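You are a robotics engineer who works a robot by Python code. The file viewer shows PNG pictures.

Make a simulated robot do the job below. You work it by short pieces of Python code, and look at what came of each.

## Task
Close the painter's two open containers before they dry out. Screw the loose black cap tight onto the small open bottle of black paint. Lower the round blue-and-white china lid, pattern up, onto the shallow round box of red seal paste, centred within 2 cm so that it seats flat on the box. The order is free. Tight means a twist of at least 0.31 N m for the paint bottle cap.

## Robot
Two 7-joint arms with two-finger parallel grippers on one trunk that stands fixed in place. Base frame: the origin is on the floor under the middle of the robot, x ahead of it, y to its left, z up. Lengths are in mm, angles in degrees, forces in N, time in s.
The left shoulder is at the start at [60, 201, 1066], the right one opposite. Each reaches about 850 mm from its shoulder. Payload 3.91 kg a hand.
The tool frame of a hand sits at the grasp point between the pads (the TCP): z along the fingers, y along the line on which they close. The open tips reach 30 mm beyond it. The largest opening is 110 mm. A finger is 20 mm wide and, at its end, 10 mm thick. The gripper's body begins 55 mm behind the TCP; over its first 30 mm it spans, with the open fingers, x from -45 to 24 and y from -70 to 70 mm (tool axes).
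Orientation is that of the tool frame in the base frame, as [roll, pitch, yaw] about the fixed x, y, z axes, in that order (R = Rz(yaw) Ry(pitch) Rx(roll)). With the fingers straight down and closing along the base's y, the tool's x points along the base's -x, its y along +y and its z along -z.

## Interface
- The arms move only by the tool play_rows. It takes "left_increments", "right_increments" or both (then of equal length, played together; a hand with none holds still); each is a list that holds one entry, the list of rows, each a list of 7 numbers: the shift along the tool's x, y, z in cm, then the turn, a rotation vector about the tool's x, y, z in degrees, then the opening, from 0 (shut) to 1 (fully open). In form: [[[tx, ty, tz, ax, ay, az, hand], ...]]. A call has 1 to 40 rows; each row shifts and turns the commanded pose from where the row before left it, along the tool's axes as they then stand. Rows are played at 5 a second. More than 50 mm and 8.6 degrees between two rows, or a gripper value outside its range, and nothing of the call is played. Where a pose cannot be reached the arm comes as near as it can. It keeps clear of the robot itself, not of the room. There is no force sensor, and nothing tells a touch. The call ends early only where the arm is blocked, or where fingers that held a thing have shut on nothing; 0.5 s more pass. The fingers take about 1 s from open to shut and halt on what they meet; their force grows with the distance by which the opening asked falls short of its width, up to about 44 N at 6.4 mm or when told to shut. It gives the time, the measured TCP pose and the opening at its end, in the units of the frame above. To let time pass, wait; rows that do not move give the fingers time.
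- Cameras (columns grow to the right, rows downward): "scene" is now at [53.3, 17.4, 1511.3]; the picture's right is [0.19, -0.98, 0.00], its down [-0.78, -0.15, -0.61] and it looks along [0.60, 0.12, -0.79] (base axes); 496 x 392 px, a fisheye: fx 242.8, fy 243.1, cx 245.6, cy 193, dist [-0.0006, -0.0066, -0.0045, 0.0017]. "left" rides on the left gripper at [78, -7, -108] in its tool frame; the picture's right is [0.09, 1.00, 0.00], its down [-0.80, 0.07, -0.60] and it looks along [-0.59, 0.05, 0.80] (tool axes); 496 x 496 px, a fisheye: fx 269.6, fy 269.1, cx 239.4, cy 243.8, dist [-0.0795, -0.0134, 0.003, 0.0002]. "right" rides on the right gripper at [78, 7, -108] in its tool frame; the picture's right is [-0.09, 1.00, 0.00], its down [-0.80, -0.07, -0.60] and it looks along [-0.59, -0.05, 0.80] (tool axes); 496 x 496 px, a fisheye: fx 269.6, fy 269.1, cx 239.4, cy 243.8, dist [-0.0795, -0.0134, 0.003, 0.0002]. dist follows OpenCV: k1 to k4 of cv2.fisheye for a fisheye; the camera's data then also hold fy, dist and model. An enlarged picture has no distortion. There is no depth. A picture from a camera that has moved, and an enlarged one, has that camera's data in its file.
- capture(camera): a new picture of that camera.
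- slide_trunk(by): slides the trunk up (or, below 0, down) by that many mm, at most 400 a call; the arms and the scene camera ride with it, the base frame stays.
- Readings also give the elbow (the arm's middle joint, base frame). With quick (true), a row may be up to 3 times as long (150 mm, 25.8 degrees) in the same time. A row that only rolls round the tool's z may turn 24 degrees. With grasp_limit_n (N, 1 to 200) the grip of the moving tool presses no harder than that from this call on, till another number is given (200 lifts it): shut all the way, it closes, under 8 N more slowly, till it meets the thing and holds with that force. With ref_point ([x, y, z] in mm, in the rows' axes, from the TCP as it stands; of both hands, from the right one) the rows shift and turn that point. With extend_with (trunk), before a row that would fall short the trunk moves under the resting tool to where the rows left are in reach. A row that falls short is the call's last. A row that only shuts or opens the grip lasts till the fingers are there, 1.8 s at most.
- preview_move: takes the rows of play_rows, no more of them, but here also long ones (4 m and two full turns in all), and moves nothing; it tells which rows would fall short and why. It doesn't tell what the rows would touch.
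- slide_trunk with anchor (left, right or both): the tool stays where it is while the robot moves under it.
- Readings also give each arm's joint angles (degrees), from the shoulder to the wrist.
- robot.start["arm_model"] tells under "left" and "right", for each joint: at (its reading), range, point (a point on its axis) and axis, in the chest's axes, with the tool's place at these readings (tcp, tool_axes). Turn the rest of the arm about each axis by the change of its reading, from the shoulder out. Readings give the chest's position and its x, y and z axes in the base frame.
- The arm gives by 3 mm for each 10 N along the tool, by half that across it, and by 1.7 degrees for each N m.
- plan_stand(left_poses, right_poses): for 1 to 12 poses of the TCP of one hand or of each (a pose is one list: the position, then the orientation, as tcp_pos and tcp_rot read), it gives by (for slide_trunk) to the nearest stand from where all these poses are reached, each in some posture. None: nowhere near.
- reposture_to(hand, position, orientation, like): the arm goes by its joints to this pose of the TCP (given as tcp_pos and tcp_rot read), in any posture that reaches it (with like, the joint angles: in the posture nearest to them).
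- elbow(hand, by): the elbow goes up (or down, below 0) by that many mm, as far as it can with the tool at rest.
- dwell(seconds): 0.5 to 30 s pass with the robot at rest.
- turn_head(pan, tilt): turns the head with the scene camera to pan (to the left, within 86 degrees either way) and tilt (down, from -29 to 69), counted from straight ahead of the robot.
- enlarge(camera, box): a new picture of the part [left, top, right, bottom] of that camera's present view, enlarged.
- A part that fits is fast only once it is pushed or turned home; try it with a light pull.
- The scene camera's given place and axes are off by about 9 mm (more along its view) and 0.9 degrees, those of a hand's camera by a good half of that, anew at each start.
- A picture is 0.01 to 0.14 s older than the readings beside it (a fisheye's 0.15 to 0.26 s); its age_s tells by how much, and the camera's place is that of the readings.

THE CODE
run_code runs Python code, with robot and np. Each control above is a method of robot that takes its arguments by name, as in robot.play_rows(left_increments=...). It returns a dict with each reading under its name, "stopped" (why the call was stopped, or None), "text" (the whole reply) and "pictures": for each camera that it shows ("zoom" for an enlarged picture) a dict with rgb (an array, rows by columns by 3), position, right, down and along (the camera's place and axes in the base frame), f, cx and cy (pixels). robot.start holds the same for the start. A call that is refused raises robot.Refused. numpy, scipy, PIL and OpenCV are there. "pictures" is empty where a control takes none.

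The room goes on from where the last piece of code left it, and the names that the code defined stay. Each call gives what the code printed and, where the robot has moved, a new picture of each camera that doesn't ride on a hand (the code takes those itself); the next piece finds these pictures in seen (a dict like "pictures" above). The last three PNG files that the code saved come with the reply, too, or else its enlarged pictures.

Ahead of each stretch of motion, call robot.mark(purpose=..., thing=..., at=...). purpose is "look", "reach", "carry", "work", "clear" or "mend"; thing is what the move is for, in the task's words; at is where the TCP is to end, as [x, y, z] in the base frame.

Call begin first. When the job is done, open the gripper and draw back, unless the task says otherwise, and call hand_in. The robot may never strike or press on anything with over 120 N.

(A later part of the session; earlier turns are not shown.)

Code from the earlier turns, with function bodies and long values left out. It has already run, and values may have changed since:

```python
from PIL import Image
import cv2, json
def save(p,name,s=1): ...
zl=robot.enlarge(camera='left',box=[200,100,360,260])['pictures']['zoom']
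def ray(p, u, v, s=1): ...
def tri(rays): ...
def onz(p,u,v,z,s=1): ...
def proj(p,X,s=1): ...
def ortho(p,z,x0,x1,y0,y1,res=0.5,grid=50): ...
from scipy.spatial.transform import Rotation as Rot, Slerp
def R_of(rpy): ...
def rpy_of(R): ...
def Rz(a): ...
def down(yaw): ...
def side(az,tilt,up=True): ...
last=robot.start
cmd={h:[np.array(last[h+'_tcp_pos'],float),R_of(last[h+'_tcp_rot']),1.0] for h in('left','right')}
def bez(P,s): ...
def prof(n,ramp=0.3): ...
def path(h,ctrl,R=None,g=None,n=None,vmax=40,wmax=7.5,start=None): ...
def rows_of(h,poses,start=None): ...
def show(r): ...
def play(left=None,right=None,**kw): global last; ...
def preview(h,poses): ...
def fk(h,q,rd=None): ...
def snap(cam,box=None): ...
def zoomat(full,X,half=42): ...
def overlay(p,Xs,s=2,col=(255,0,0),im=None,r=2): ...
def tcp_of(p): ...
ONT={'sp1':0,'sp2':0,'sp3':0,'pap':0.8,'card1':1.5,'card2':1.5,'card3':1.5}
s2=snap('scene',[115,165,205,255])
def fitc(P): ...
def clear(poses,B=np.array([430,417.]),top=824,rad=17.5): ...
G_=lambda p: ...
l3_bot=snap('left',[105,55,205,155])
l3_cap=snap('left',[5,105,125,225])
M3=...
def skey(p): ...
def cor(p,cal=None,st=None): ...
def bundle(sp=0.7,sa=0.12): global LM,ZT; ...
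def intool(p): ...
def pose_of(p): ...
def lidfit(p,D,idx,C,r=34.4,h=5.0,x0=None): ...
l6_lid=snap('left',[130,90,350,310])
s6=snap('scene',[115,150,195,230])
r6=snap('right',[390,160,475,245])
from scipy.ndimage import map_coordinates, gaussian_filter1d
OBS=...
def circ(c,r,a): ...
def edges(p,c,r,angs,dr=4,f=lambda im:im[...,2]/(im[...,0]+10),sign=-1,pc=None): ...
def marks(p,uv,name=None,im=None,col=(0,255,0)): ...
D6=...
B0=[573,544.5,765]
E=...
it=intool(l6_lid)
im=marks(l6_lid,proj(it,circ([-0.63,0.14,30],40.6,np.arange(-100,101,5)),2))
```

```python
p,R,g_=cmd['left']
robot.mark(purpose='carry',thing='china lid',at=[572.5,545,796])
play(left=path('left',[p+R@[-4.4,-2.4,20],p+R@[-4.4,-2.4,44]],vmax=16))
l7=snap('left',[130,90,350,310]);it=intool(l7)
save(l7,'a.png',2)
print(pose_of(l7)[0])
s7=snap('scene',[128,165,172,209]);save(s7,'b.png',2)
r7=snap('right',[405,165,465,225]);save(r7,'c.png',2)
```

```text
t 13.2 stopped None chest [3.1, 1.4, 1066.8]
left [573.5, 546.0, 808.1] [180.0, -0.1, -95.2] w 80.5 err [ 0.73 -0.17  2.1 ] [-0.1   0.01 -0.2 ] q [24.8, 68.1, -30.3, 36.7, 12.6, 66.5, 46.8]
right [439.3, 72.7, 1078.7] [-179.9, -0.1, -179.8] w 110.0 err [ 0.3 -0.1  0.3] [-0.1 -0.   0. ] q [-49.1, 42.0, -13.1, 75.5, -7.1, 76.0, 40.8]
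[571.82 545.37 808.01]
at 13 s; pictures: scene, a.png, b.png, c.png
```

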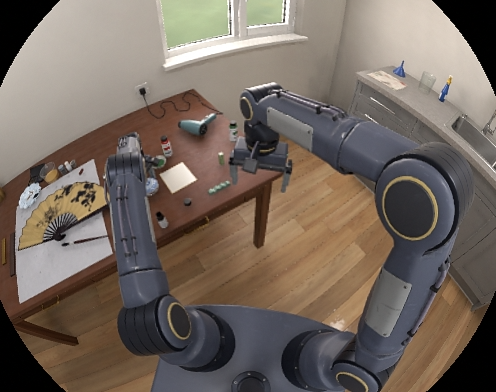

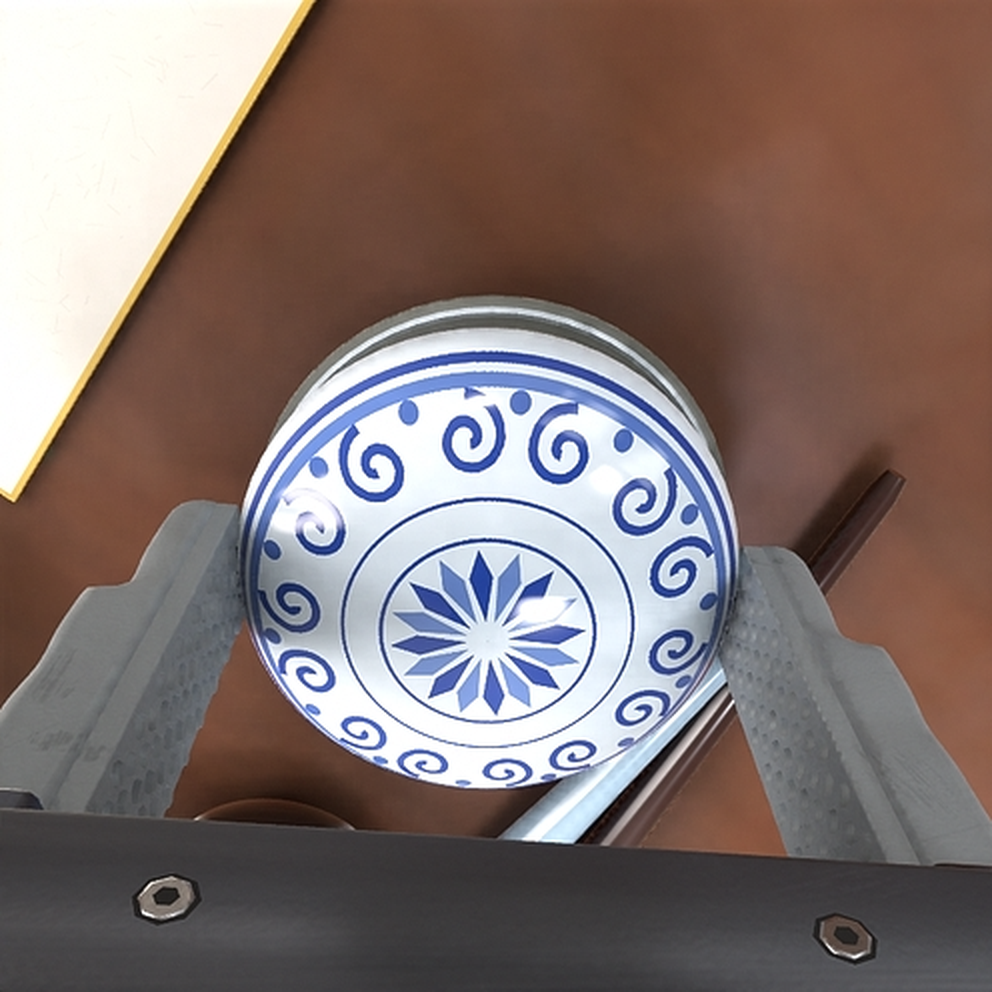

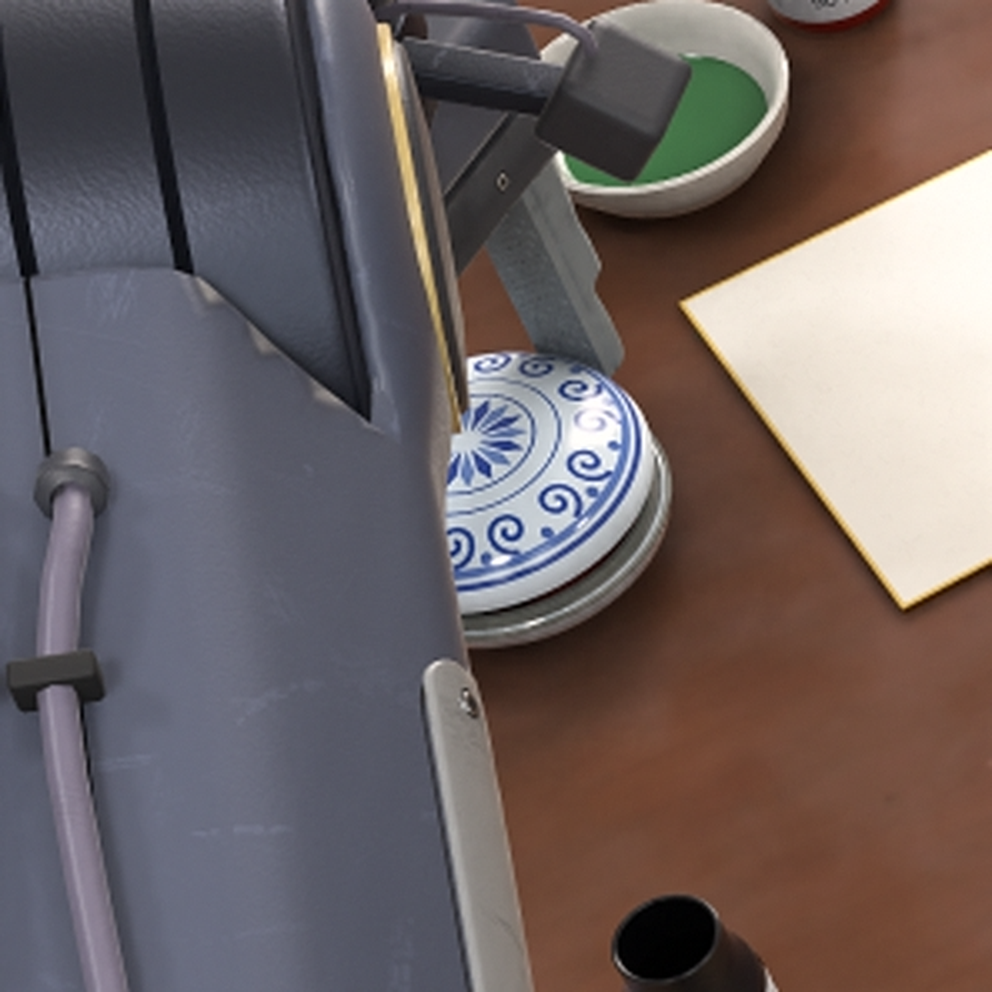

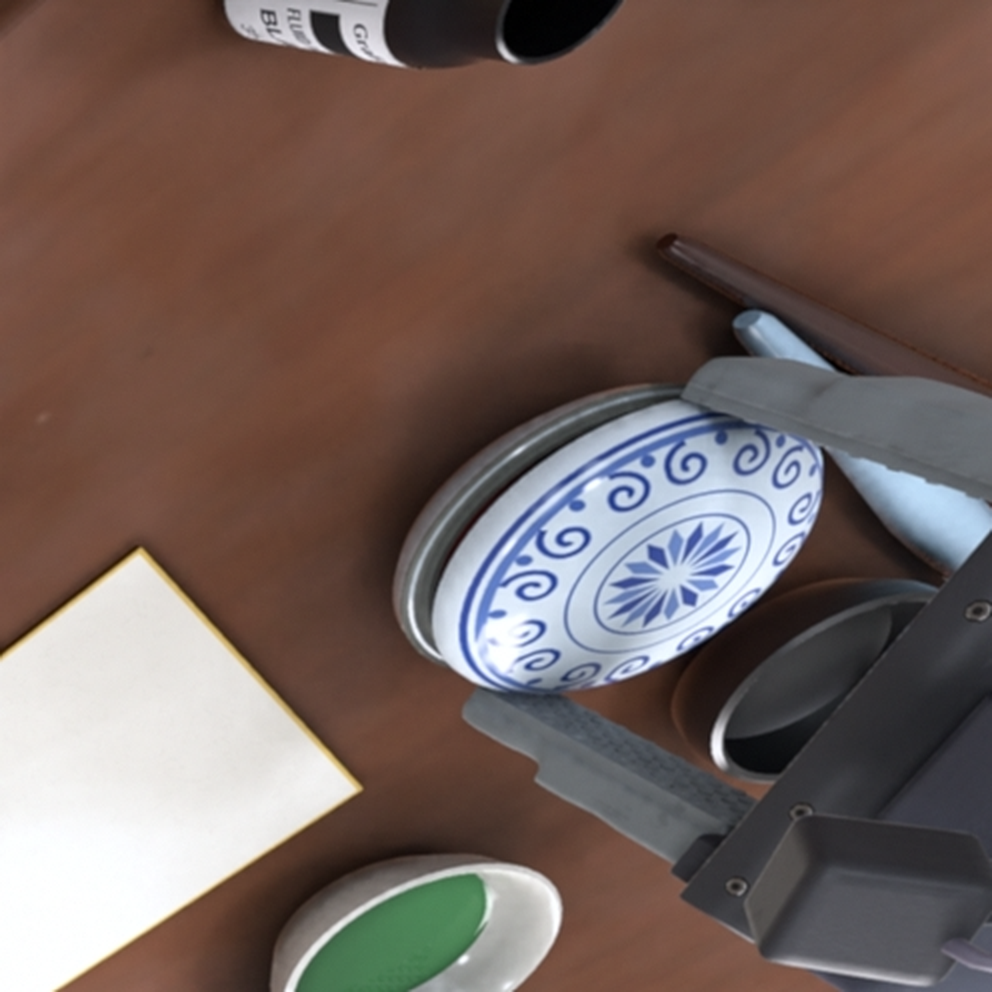

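```python
e7=edges(l7,[-0.6,0,42],41,np.arange(-58,59,4),dr=2.5,pc=it)
for z in(39,41,43,45): print(z,fitc([onz(it,*q,z,2) for q in e7]))
X,_=tri([ray(cor(r7),672,576,2),ray(cor(s7),468,441,2)]);print(X,_)
P,R=pose_of(l7);print(P+R@[-0.63,0.14,12.3],onz(cor(r7),672,576,795,2),onz(cor(s7),468,441,795,2))
```

```text
39 (array([3.46, 0.23]), np.float64(39.17807279745102), np.float64(0.5498762983017997))
41 (array([2.49, 0.31]), np.float64(39.7077707725378), np.float64(0.557310772255251))
43 (array([1.52, 0.39]), np.float64(40.23746874762439), np.float64(0.5647452462084057))
45 (array([0.54, 0.47]), np.float64(40.76716672271116), np.float64(0.5721797201618858))
[572.98 544.3  794.45] [0.4, 0.4]
[571.7  545.98 795.7 ] [572.25 543.18 795.  ] [573.09 544.23 795.  ]
at 13 s; pictures: none, as the robot has not moved
```

```python
e7=edges(l7,[0,0,42],41.5,np.arange(-54,55,4),dr=1.8,pc=it,f=lambda im:im[...,1]-im[...,0])
for z in(39,41,43,45): print(z,fitc([onz(it,*q,z,2) for q in e7]))
im=marks(l7,e7);Image.fromarray(im[250:500,230:750]).resize((1040,500)).save('a.png')
```

```text
39 (array([2.17, 0.53]), np.float64(40.29005437210067), np.float64(0.05590711610507567))
41 (array([1.18, 0.61]), np.float64(40.83478663413339), np.float64(0.056662995199661656))
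43 (array([0.18, 0.7 ]), np.float64(41.379518896166054), np.float64(0.057418874294248606))
45 (array([-0.81,  0.78]), np.float64(41.92425115819877), np.float64(0.058174753388836244))
at 13 s; pictures: a.png
```

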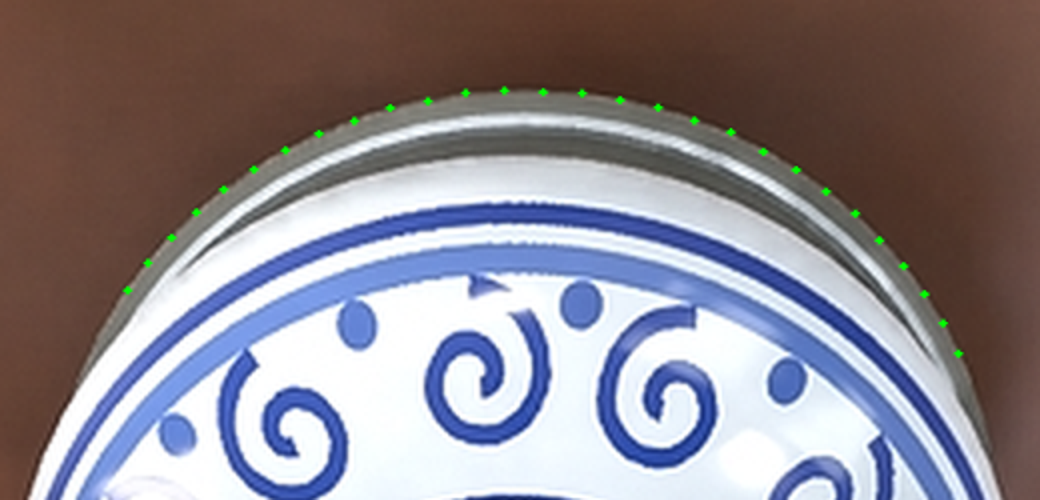

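```python
p,R,g_=cmd['left']
play(left=path('left',[p+R@[0.9,0.5,3],p+R@[0.9,0.5,11.5]],n=4))
l8=snap('left',[130,90,350,310]);it=intool(l8)
save(l8,'a.png',2)
print(pose_of(l8)[0])
r8=snap('right',[405,165,465,225]);save(r8,'c.png',2)
```

```text
t 14.1 stopped None chest [2.7, 1.0, 1067.0]
left [573.0, 543.9, 800.0] [180.0, -0.1, -95.2] w 80.5 err [ 0.8  -1.42  5.5 ] [-0.1   0.01 -0.2 ] q [25.1, 69.1, -30.2, 36.2, 12.6, 66.0, 47.0]
right [438.9, 72.5, 1078.8] [-179.9, -0.1, -179.8] w 110.0 err [-0.1 -0.3  0.4] [-0.1 -0.   0. ] q [-49.1, 42.1, -13.1, 75.4, -7.1, 76.0, 40.8]
[572.4  543.58 799.98]
at 14 s; pictures: scene, a.png, c.png
```

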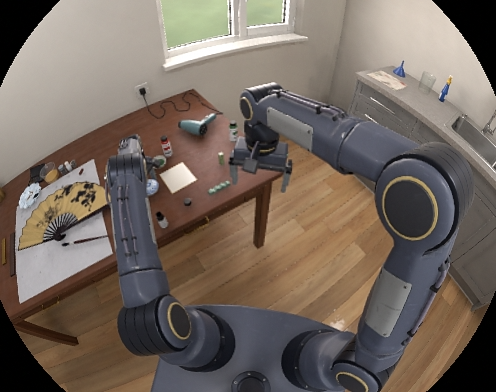

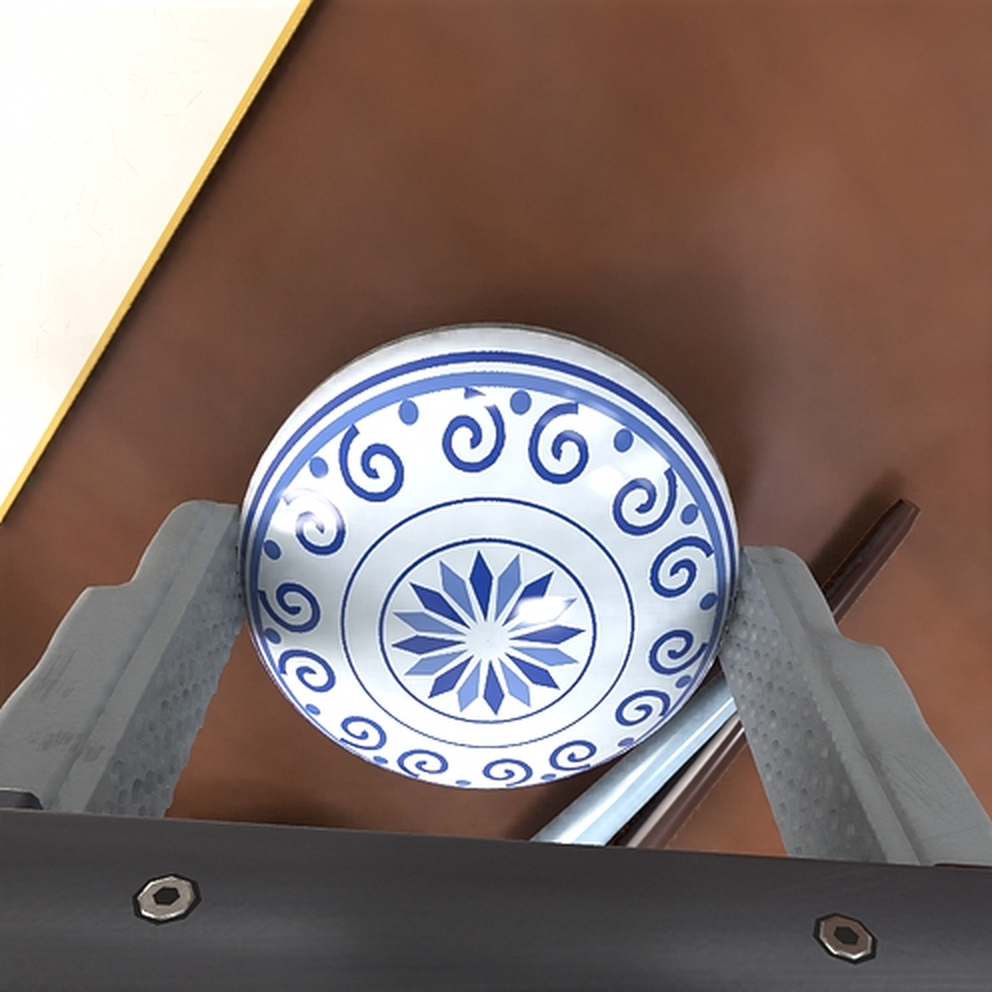

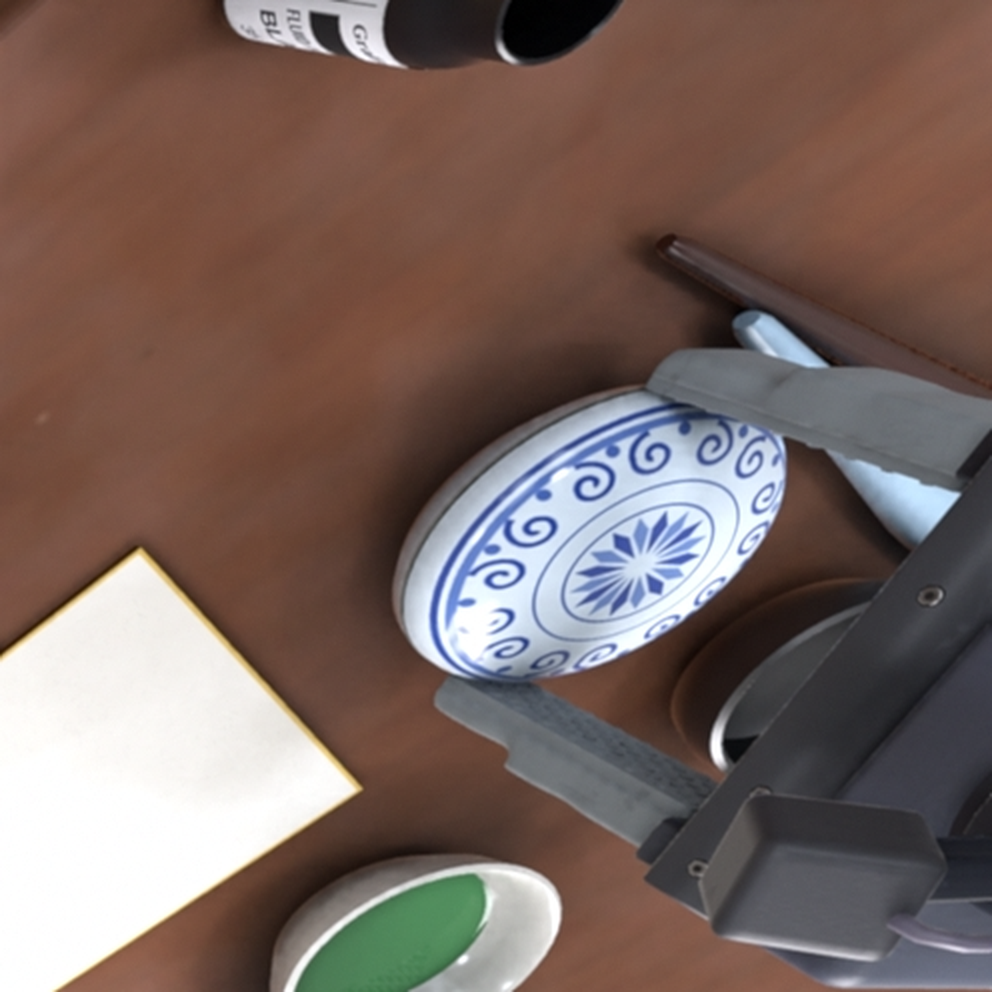

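```python
p,R,g_=cmd['left']
robot.mark(purpose='clear',thing='china lid',at=[572,538,842])
pp=[[p+[0,0,3],R,0.87]]
pp+=path('left',[p+[0,0,30],p+[-1,-7,46]],R,0.87,start=pp[-1],vmax=22)
play(left=pp)
l9=snap('left',[130,90,350,310]);save(l9,'a.png',2)
ed=np.array([onz(cor(l3_cap),0,286,747,2),onz(cor(l3_cap),990,600,747,2),onz(cor(l3_bot),152,2,747,2),onz(cor(l3_bot),990,268,747,2)])
d=ed[3]-ed[0];nrm=np.array([d[1],-d[0],0])/np.linalg.norm(d);BOT=np.array([429.2,416.3,783.])
print(ed,np.degrees(np.arctan2(nrm[1],nrm[0])),(BOT-ed)@nrm)
S=side(54,10);G=BOT-15*S[:,2]
for t in([-45,70,-55],[-45,-70,-55],[-10,30,30]): X=G+S@t;print(X,(X-ed[1])@nrm)
pr=path('right',[G-190*S[:,2]+[30,-20,70],G-65*S[:,2]],S,0.58,wmax=8.4)
pl=path('left',[[562,480,855],[545.5,360,860],[545.5,360,826]],down(170),0.5,n=len(pr)-5)
pl+=[pl[-1]]*5
pr2=path('right',[G],start=pr[-1],n=4);pl2=path('left',[[545.5,360,781]],start=pl[-1],n=4)
print(len(pr),robot.preview_move(left_increments=[rows_of('left',pl+pl2)],right_increments=[rows_of('right',pr+pr2)])['text'])
L=[pl[8],pl[-1],pl2[-1],[np.array([545,360,870.]),down(180),0.3],[np.array([429,416,870.]),down(195),0.3],[np.array([429,416,845.]),down(195),0.3]]+[[np.array([429,416,845.]),down(y),0.3] for y in range(180,-166,-15)]
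print(robot.preview_move(left_increments=[rows_of('left',L)],right_increments=[rows_of('right',[pr[8],pr[15],pr[-1]]+[pr2[-1]]*(len(L)-3))])['text'])
```

```text
t 15.2 stopped None chest [3.1, 1.3, 1066.8]
left [570.3, 534.3, 842.2] [180.0, -0.2, -95.2] w 95.3 err [-0.9  -4.02  1.7 ] [-0.2   0.02 -0.2 ] q [21.8, 63.2, -30.8, 41.6, 11.7, 67.2, 47.4]
right [439.3, 72.8, 1078.7] [-179.9, -0.1, -179.8] w 110.0 err [0.3 0.  0.3] [-0.1 -0.   0. ] q [-49.1, 42.1, -13.1, 75.4, -7.1, 76.1, 40.8]
[[551.88 242.39 747.  ]
 [382.42 410.52 747.  ]
 [444.65 348.47 747.  ]
 [382.67 409.95 747.  ]] 45.280988360217336 [37.25 37.03 37.33 37.25]
[440.72 313.06 750.84] -28.227443102841743
[327.46 395.35 750.84] -49.449876463005324
[461.13 409.21 770.55] 54.457746554875015
22 every row is in reach
every row is in reach
at 15 s; pictures: scene, a.png
```

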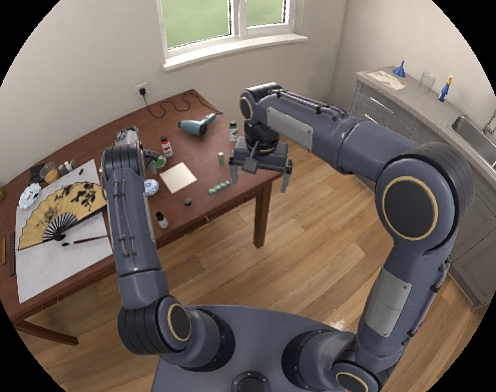

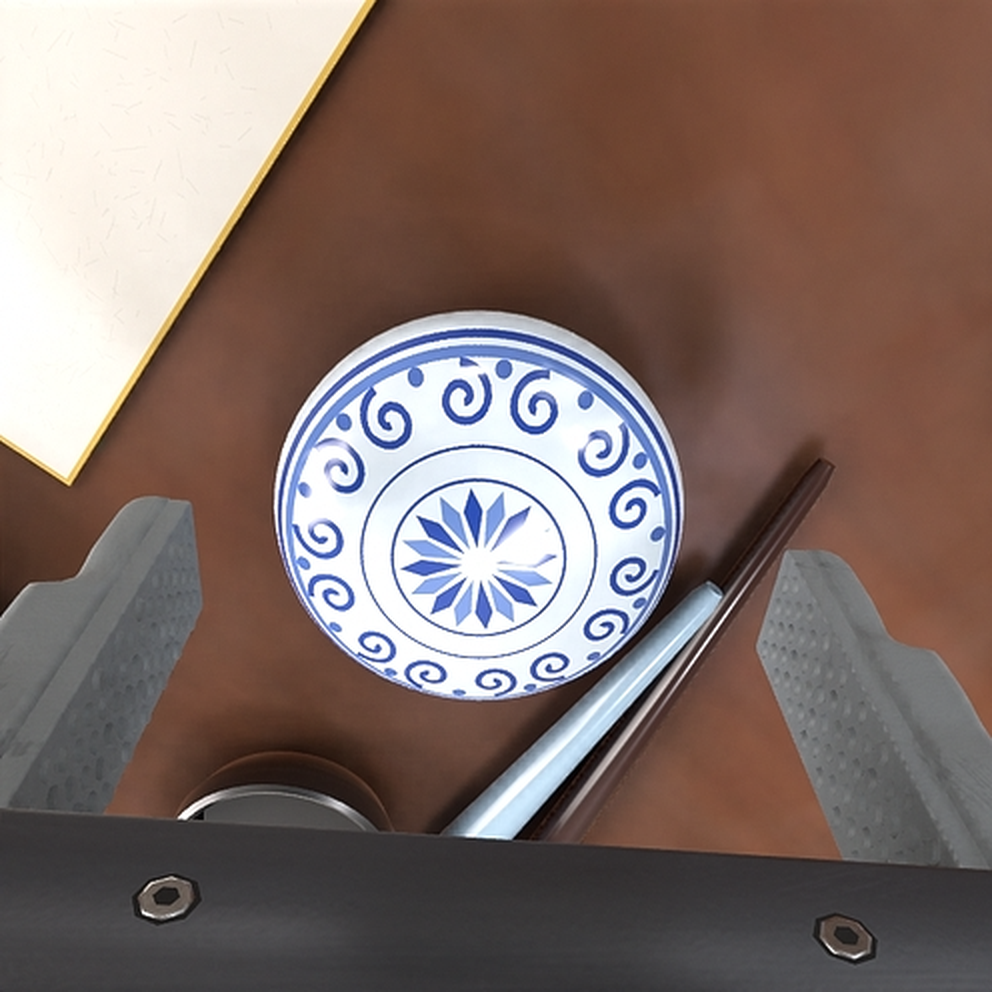

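```python
D9=[(504,368),(585,400),(640,461),(657,533),(640,603),(594,657),(531,687),(459,693),(391,672),(336,626),(303,564),(303,489),(344,421),(416,377)]
X,t,e=lidfit(intool(l9),D9,range(14),(478,565),h=6.5);P,R=pose_of(l9);print('lid',P+R@X,t,e)
robot.mark(purpose='reach',thing='black cap (left hand) and paint bottle (right hand)',at=[545.5,360,782])
play(left=pl,right=pr)
l10=snap('left');r10=snap('right')
l10z=zoomat(l10,[545.5,360,757],45);r10z=zoomat(r10,[429,416,790],75)
save(l10z,'a.png',2);save(r10,'b.png',2);save(r10z,'c.png',2)
print(pose_of(l10)[0],pose_of(r10)[0],last['left_elbow'],last['right_elbow'])
```

```text
lid [571.66 541.71 787.44] [-0.    0.09] 0.6198317215261848
t 20.4 stopped None chest [3.1, 1.0, 1067.0]
left [545.7, 357.7, 827.4] [179.7, 0.0, -10.3] w 54.5 err [ 0.2 -2.3  1.4] [-0.3   0.05 -0.3 ] q [-8.5, 60.6, -48.3, 77.0, 29.0, 49.6, 133.4]
right [382.8, 351.7, 798.8] [179.2, -80.2, 54.7] w 63.9 err [-0.09 -0.86  1.91] [ 0.08 -0.23 -0.09] q [-11.2, 118.0, 51.6, 80.5, -23.1, -52.8, 106.8]
[544.46 355.71 829.  ] [382.06 351.37 797.27] [353.2, 216.5, 1236.7] [355.0, -91.9, 935.5]
at 20 s; pictures: scene, a.png, b.png, c.png
```

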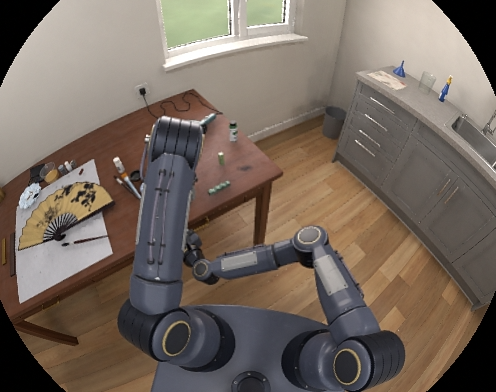

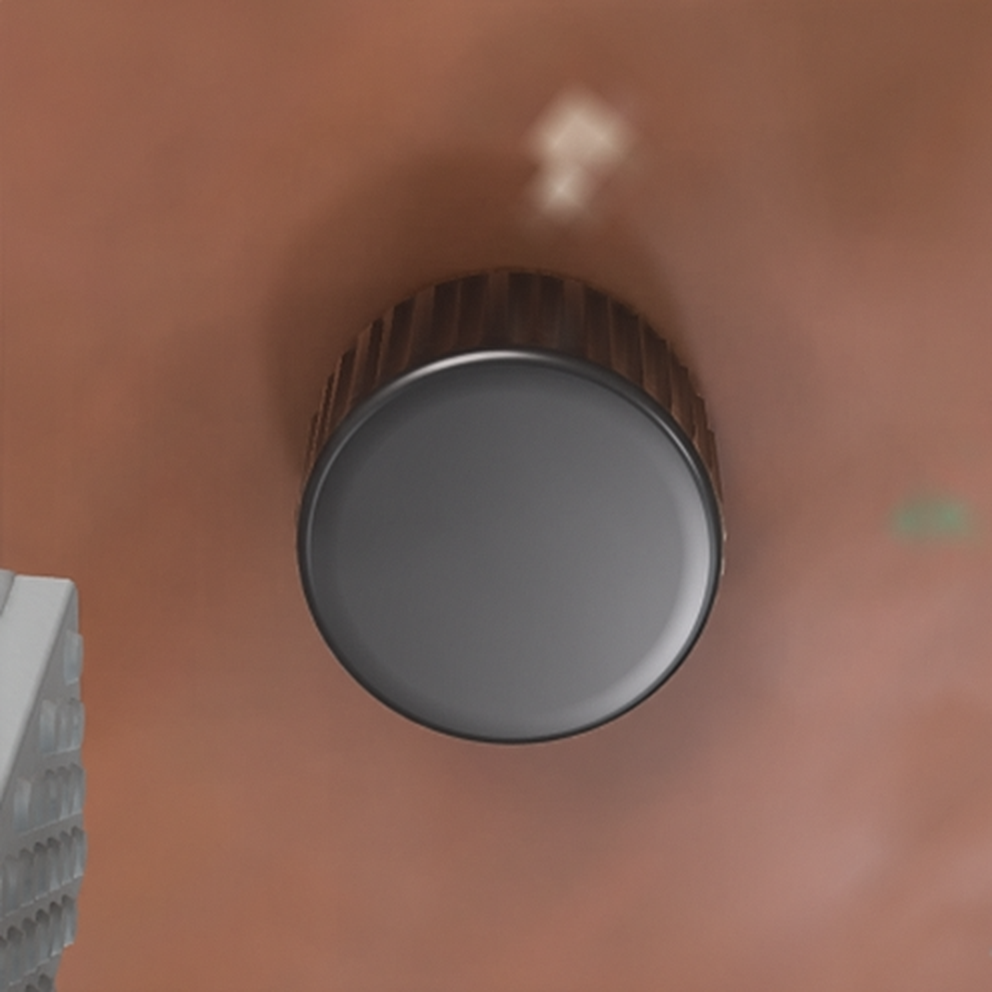

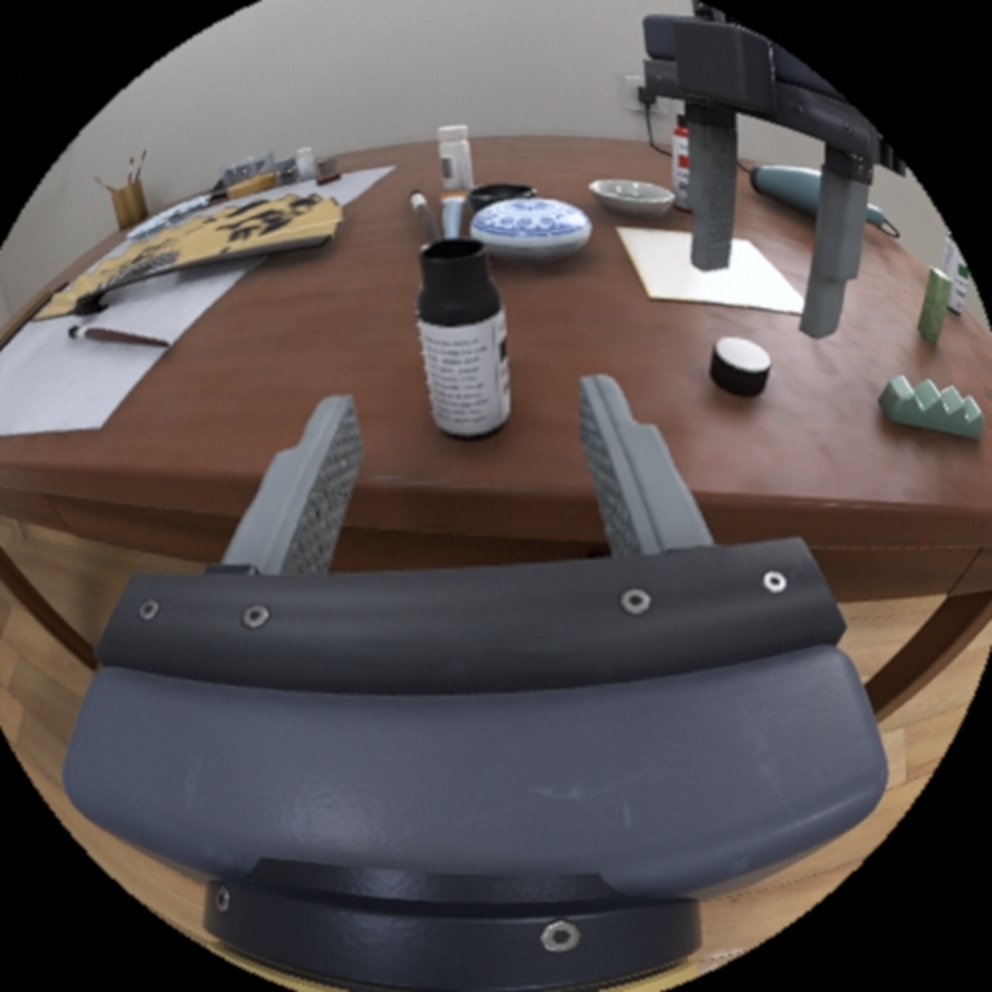

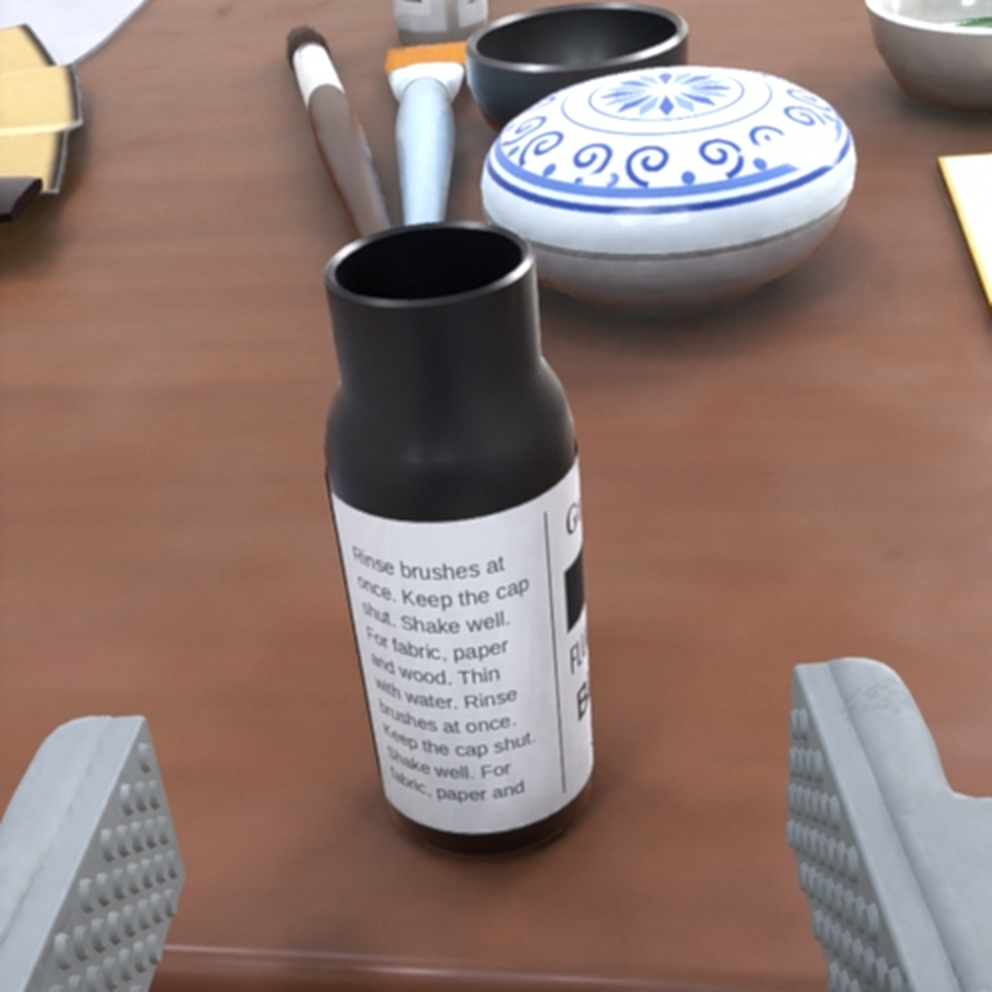

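```python
r10c=snap('right',[295,95,425,225]);l10w=snap('left',[100,20,380,300]);r10p=snap('right',[30,130,130,230])
save(r10c,'a.png',2);save(l10w,'b.png',2);save(r10p,'c.png',2)
for n in('card1','card3','captop','sp1','sp2','sp3'): print(n,proj(cor(r10c),LM[n],2),proj(cor(l10w),LM[n],2))
for n in('pap','bt2'): print(n,proj(cor(r10p),LM[n],2))
print(proj(cor(r10z),LM['mouth'],2),proj(cor(l10z),LM['captop'],2))
```

```text
card1 [[157.63 605.87]] [[262.1  654.84]]
card3 [[ 92.53 425.6 ]] [[-205.52  370.08]]
captop [[394.11 721.79]] [[478.38 722.4 ]]
sp1 [[182.68 726.86]] [[389.06 739.  ]]
sp2 [[496.14 863.27]] [[552.13 717.48]]
sp3 [[643.58 664.65]] [[494.39 449.21]]
pap [[432.01 777.6 ]]
bt2 [[676.52 560.05]]
[[444.83 270.37]] [[488.55 511.04]]
at 20 s; pictures: a.png, b.png, c.png
```

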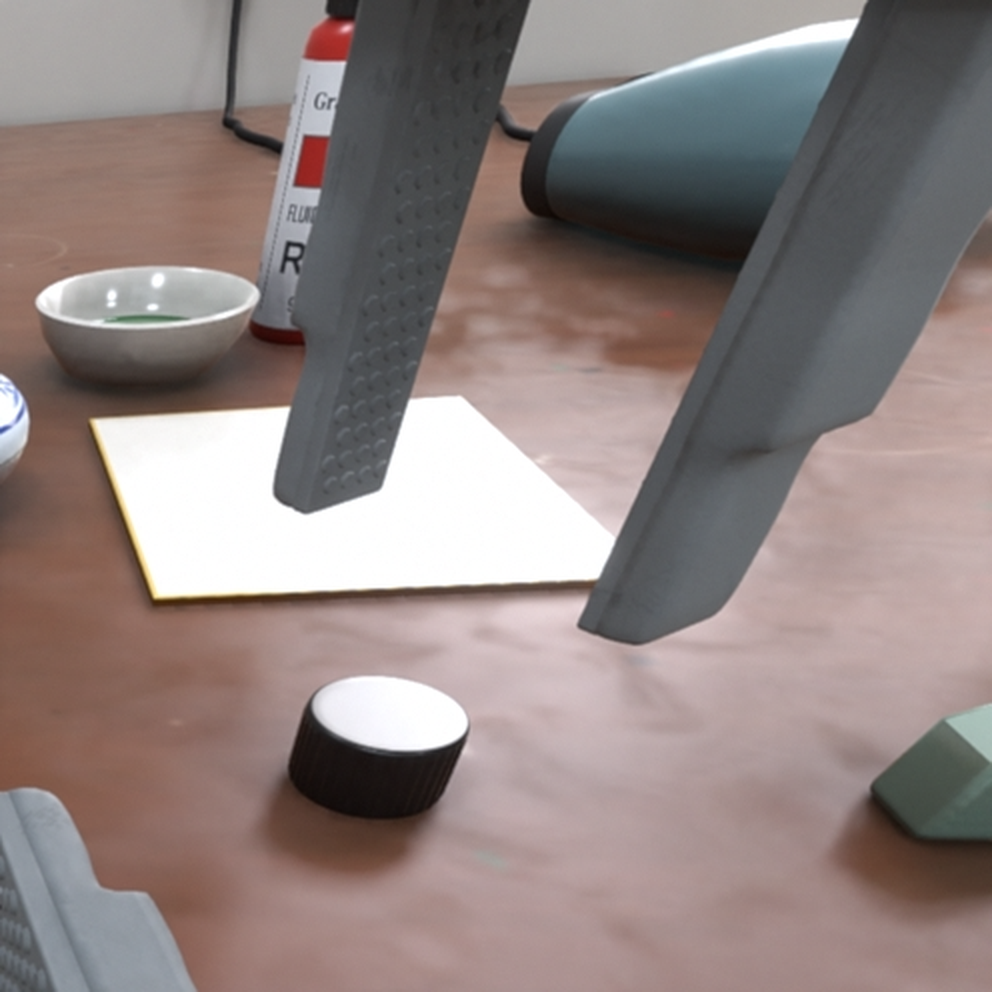

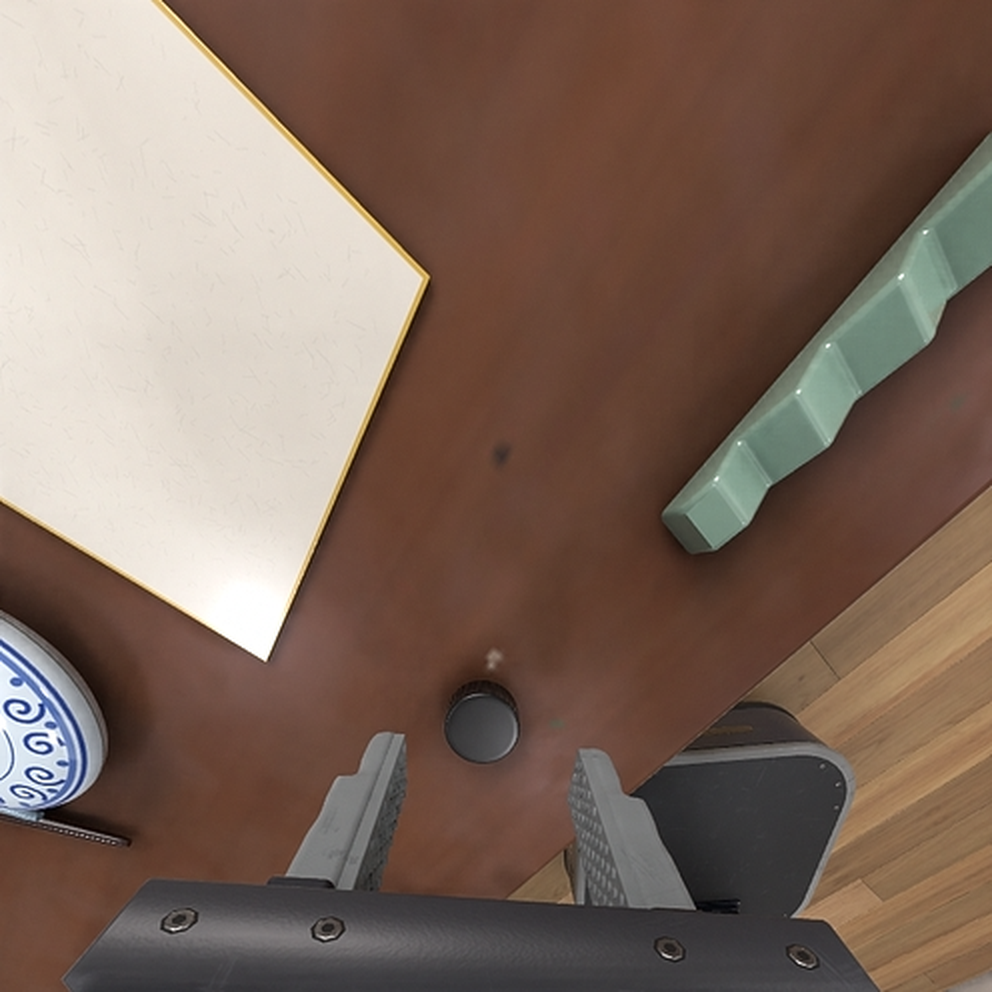

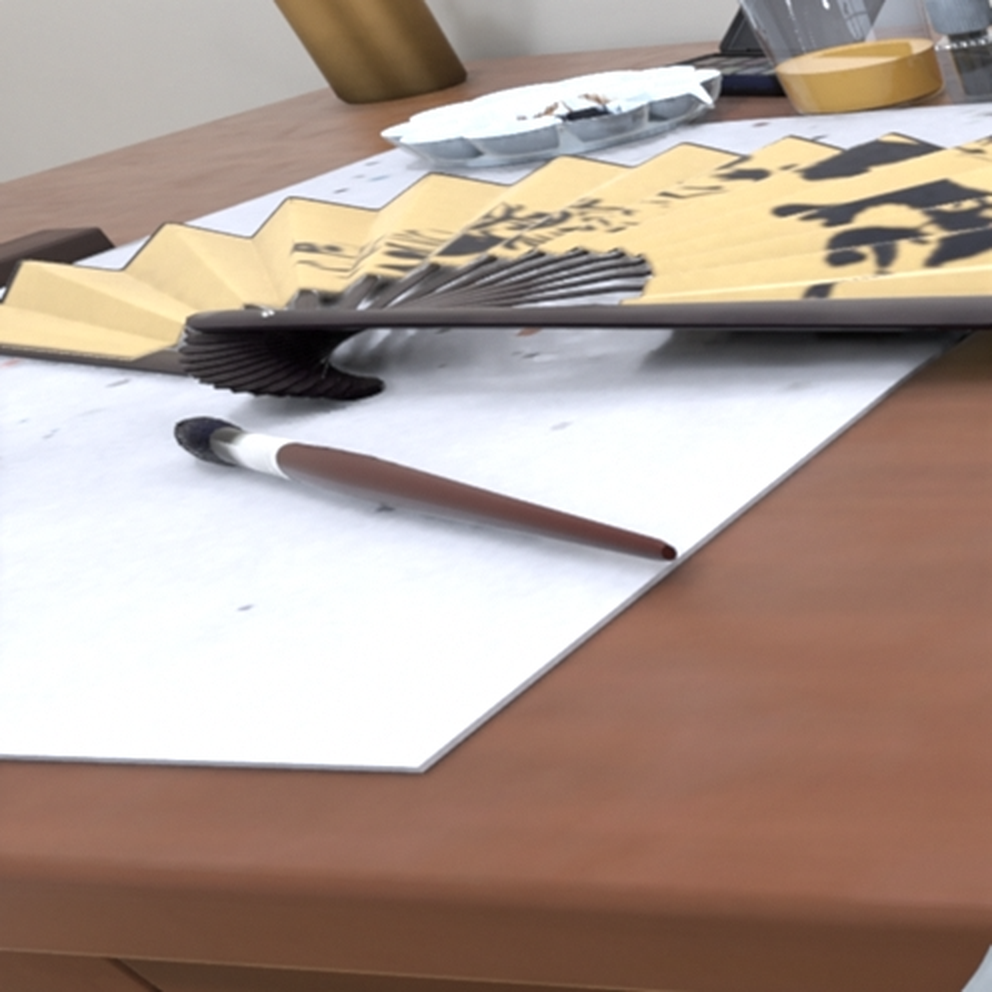

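```python
OBS+=[('card1',r10c,155,598,2,1.5),('card3',r10c,89,419,2,1.5),('card4',r10c,460,396,2,1.5),('captop',r10c,388,713,2,2),('sp1',r10c,177,722,2,2),('sp2',r10c,490,858,2,3),('sp3',r10c,641,660,2,3),
('pap',r10p,423,768,2,2),('bt2',r10p,669,552,2,2),('mouth',r10z,430,262,2,2),
('card1',l10w,267,661,2,1.5),('card2',l10w,430,276,2,1.5),('sp3',l10w,501,455,2,1.5),('sp2',l10z,931,517,2,5),('brushtip',l10w,128,842,2,2),('captop',l10z,510,552,2,4)]
for k in('card1','card2','card3','card4'): ONT[k]=2.0
ONT['pap']=1.2
bundle(sp=1.0,sa=0.3)
CT=[(296,545),(305,605),(345,675),(410,722),(510,744),(600,725),(670,672),(712,600),(723,545),(712,480),(670,412),(590,362),(500,348),(420,367),(350,415),(308,480)]
MT=[(325,273),(338,250),(380,231),(440,221),(495,225),(528,243),(536,256),(525,274),(490,295),(430,307),(380,307),(340,295)]
zc=LM['captop'][2]
print('cap',fitc([onz(cor(l10z),*q,zc-0.6,2) for q in CT]))
print('mouth',fitc([onz(cor(r10z),*q,LM['mouth'][2],2) for q in MT]),fitc([onz(cor(l3_bot),*q,LM['mouth'][2],2) for q in M3]))
def truepose(p):
    a,b=cor(p),intool(p)
    R=np.array([a['right'],a['down'],a['along']]).T@np.array([b['right'],b['down'],b['along']])
    return a['position']-R@b['position'],R
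P,R=truepose(l10);print('L',P,np.degrees(Rot.from_matrix(R@cmd['left'][1].T).as_rotvec()),R.T@(LM['captop']-P))
P,R=truepose(r10);print('R',P,np.degrees(Rot.from_matrix(R@cmd['right'][1].T).as_rotvec()),R.T@(np.r_[LM['mouth'][:2],783]-P),'y axis',R[:,1]*57.3)
C=LM['mouth']
uv=np.concatenate([proj(cor(r10z),circ([C[0],C[1],z],r,np.arange(144,325,10)),2) for z,r in((C[2],11.7),(812,11.7),(797,15),(783,15),(ZT,15))])
marks(r10z,uv,'a.png')
C=LM['captop']
uv=np.concatenate([proj(cor(r10c),circ([C[0],C[1],z],13.7,np.arange(0,360,15)),2) for z in(C[2],ZT)])
P,R=truepose(l10)
uv=np.r_[uv,proj(cor(r10c),np.array([P+R@[x,y,30] for x in(-10,10) for y in(-27.3,27.3)]),2)]
marks(r10c,uv,'b.png')
```

```text
big captop right [2.79 3.14]
  big card1 left [-5.49  1.96]
{'left': array([ 1.53,  2.57,  1.05, -0.22, -0.01,  0.13]), 'right': array([ 3.54,  1.94,  4.89,  0.05, -0.02, -0.18]), 'scene': array([-7.33, -4.05,  6.16,  0.2 , -0.56, -0.06])} [ 23.6   24.6  -63.37  23.58  44.87 -63.15] table 747.9708951767966 1.013187095712055 cost 40.83848022729353
left [ 277.3  373.  1216.6] [-0.58  0.02 -0.   -0.13  0.14 -0.06]
left [278.7 505.2 960.8] [ 0.04 -0.72  0.28  0.16 -0.03  0.02]
left [284.8 512.2 889.9] [-0.03  0.02 -0.51  0.03  0.08  0.01]
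left [382.8 427.  944.7] [ 1.67  0.2  -0.3  -0.13 -0.51  1.35]
left [570.5 462.5 959.6] [-0.4  -0.17 -1.04  0.15 -0.17 -0.13]
left [622.6 349.8 937.4] [-0.69 -0.74  0.63  0.14 -0.15 -0.08]
right [332.8 271.9 892.4] [ 0.88  0.24 -0.09 -0.15  0.08 -0.01]
right [ 361.    78.7 1186.5] [ 0.24  0.33  0.08  0.07 -0.01  0.06]
right [ 361.4   78.8 1186.8] [ 0.03 -0.07 -0.08  0.06  0.04 -0.  ]
right [ 361.4   78.8 1186.9] [ 0.19  0.21  0.03  0.07 -0.04  0.04]
scene [  53.3   17.4 1511.3] [-0.2  -0.13  0.1   0.01 -0.06 -0.02]
scene [  53.8   18.  1511.3] [-0.04 -0.02 -0.01  0.04 -0.07  0.  ]
box [569.55 542.27 768.07] [2.41 2.33 3.55]
brushtip [499.36 536.31 754.38] [0.8  0.88 1.17]
bt2 [323.44 625.9  755.84] [0.8  1.28 1.24]
captop [543.96 359.63 763.06] [0.81 0.67 0.94]
card1 [574.13 440.04 750.02] [0.84 0.79 1.03]
card2 [665.3  360.85 749.86] [1.09 0.88 1.14]
card3 [662.98 542.31 750.05] [1.19 1.15 1.17]
card4 [753.87 463.33 749.99] [1.9  1.39 1.16]
dot0 [326.6  514.29 761.88] [0.79 0.86 2.51]
dot1 [357.78 483.48 760.09] [0.84 0.78 2.08]
dot2 [348.57 550.64 763.37] [1.02 1.18 2.83]
lidtop [361.2  518.53 766.9 ] [0.71 0.82 1.19]
mouth [428.18 416.03 824.17] [0.58 0.6  0.84]
pap [262.11 577.   749.  ] [0.79 1.   1.06]
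sp1 [534.51 399.92 747.93] [0.81 0.7  1.04]
sp2 [537.25 329.12 748.  ] [0.86 0.7  0.99]
sp3 [627.29 345.25 748.1 ] [0.99 0.8  1.06]
cap (array([543.44, 359.85]), np.float64(14.740691918175298), np.float64(0.15411299943739926))
mouth (array([427.9 , 416.04]), np.float64(12.012318760031947), np.float64(0.28189060375152575)) (array([428.74, 416.65]), np.float64(11.713144182989854), np.float64(0.05497148291726364))
L [545.03 356.7  827.88] [-0.18 -0.12 -0.23] [-1.75 -2.86 64.81]
R [382.59 350.38 796.84] [ 0.05 -0.13  0.1 ] [ 0.08 -1.59 81.1 ] y axis [ 46.41 -33.6    0.08]
at 20 s; pictures: a.png, b.png
```

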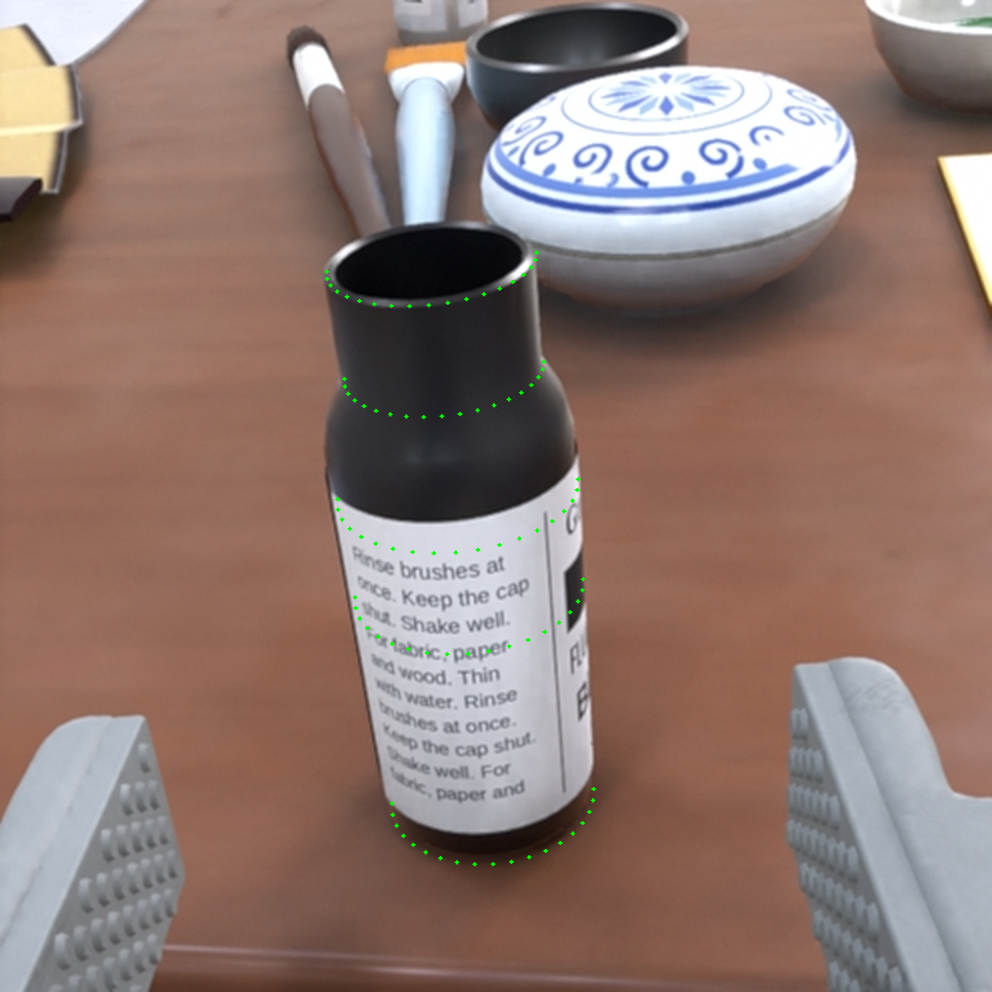

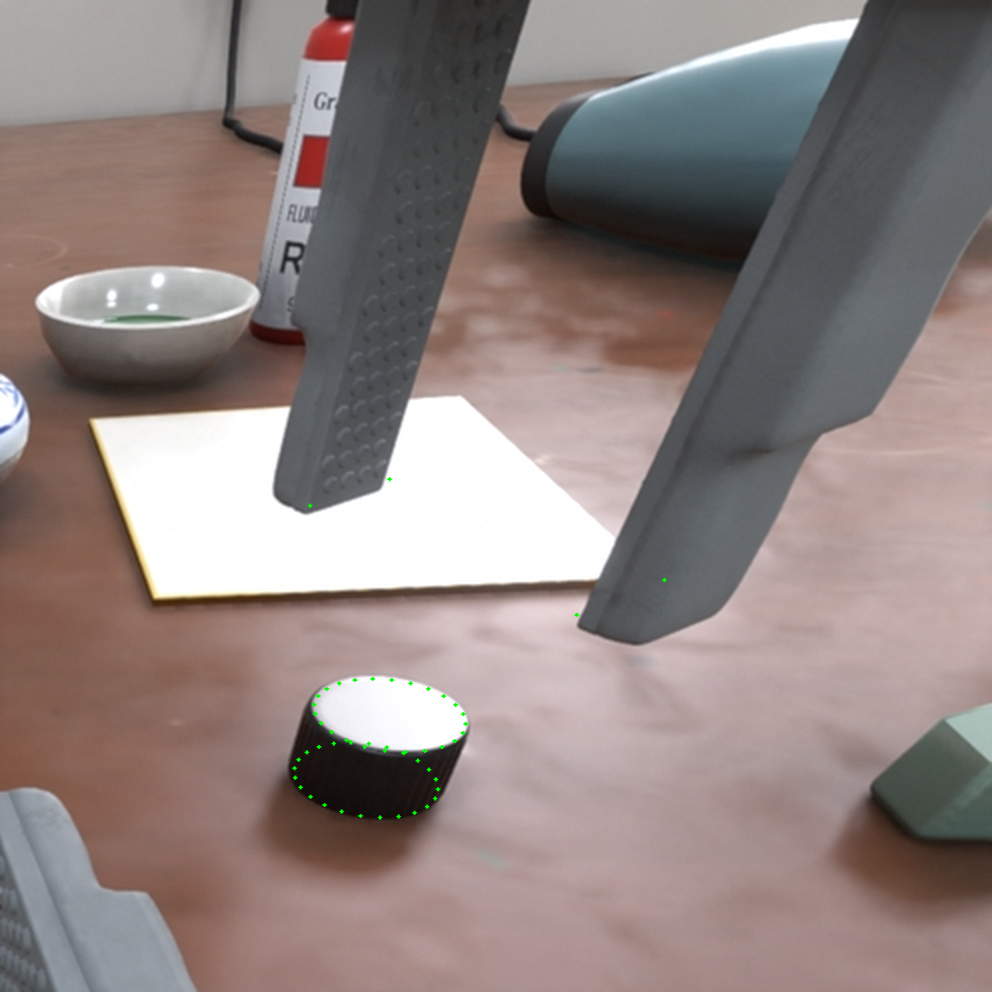

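```python
lf2=snap('left',[170,140,310,280]);rf2=snap('right',[165,140,305,280])
im=overlay(intool(lf2),[[x,y,30] for x in(-10,10) for y in(-27.4,27.4)]);Image.fromarray(im).save('a.png')
im=overlay(intool(rf2),[[x,y,30] for x in(-10,10) for y in(-31.9,31.9)]);Image.fromarray(im).save('b.png')
```

```text
at 20 s; pictures: a.png, b.png
```

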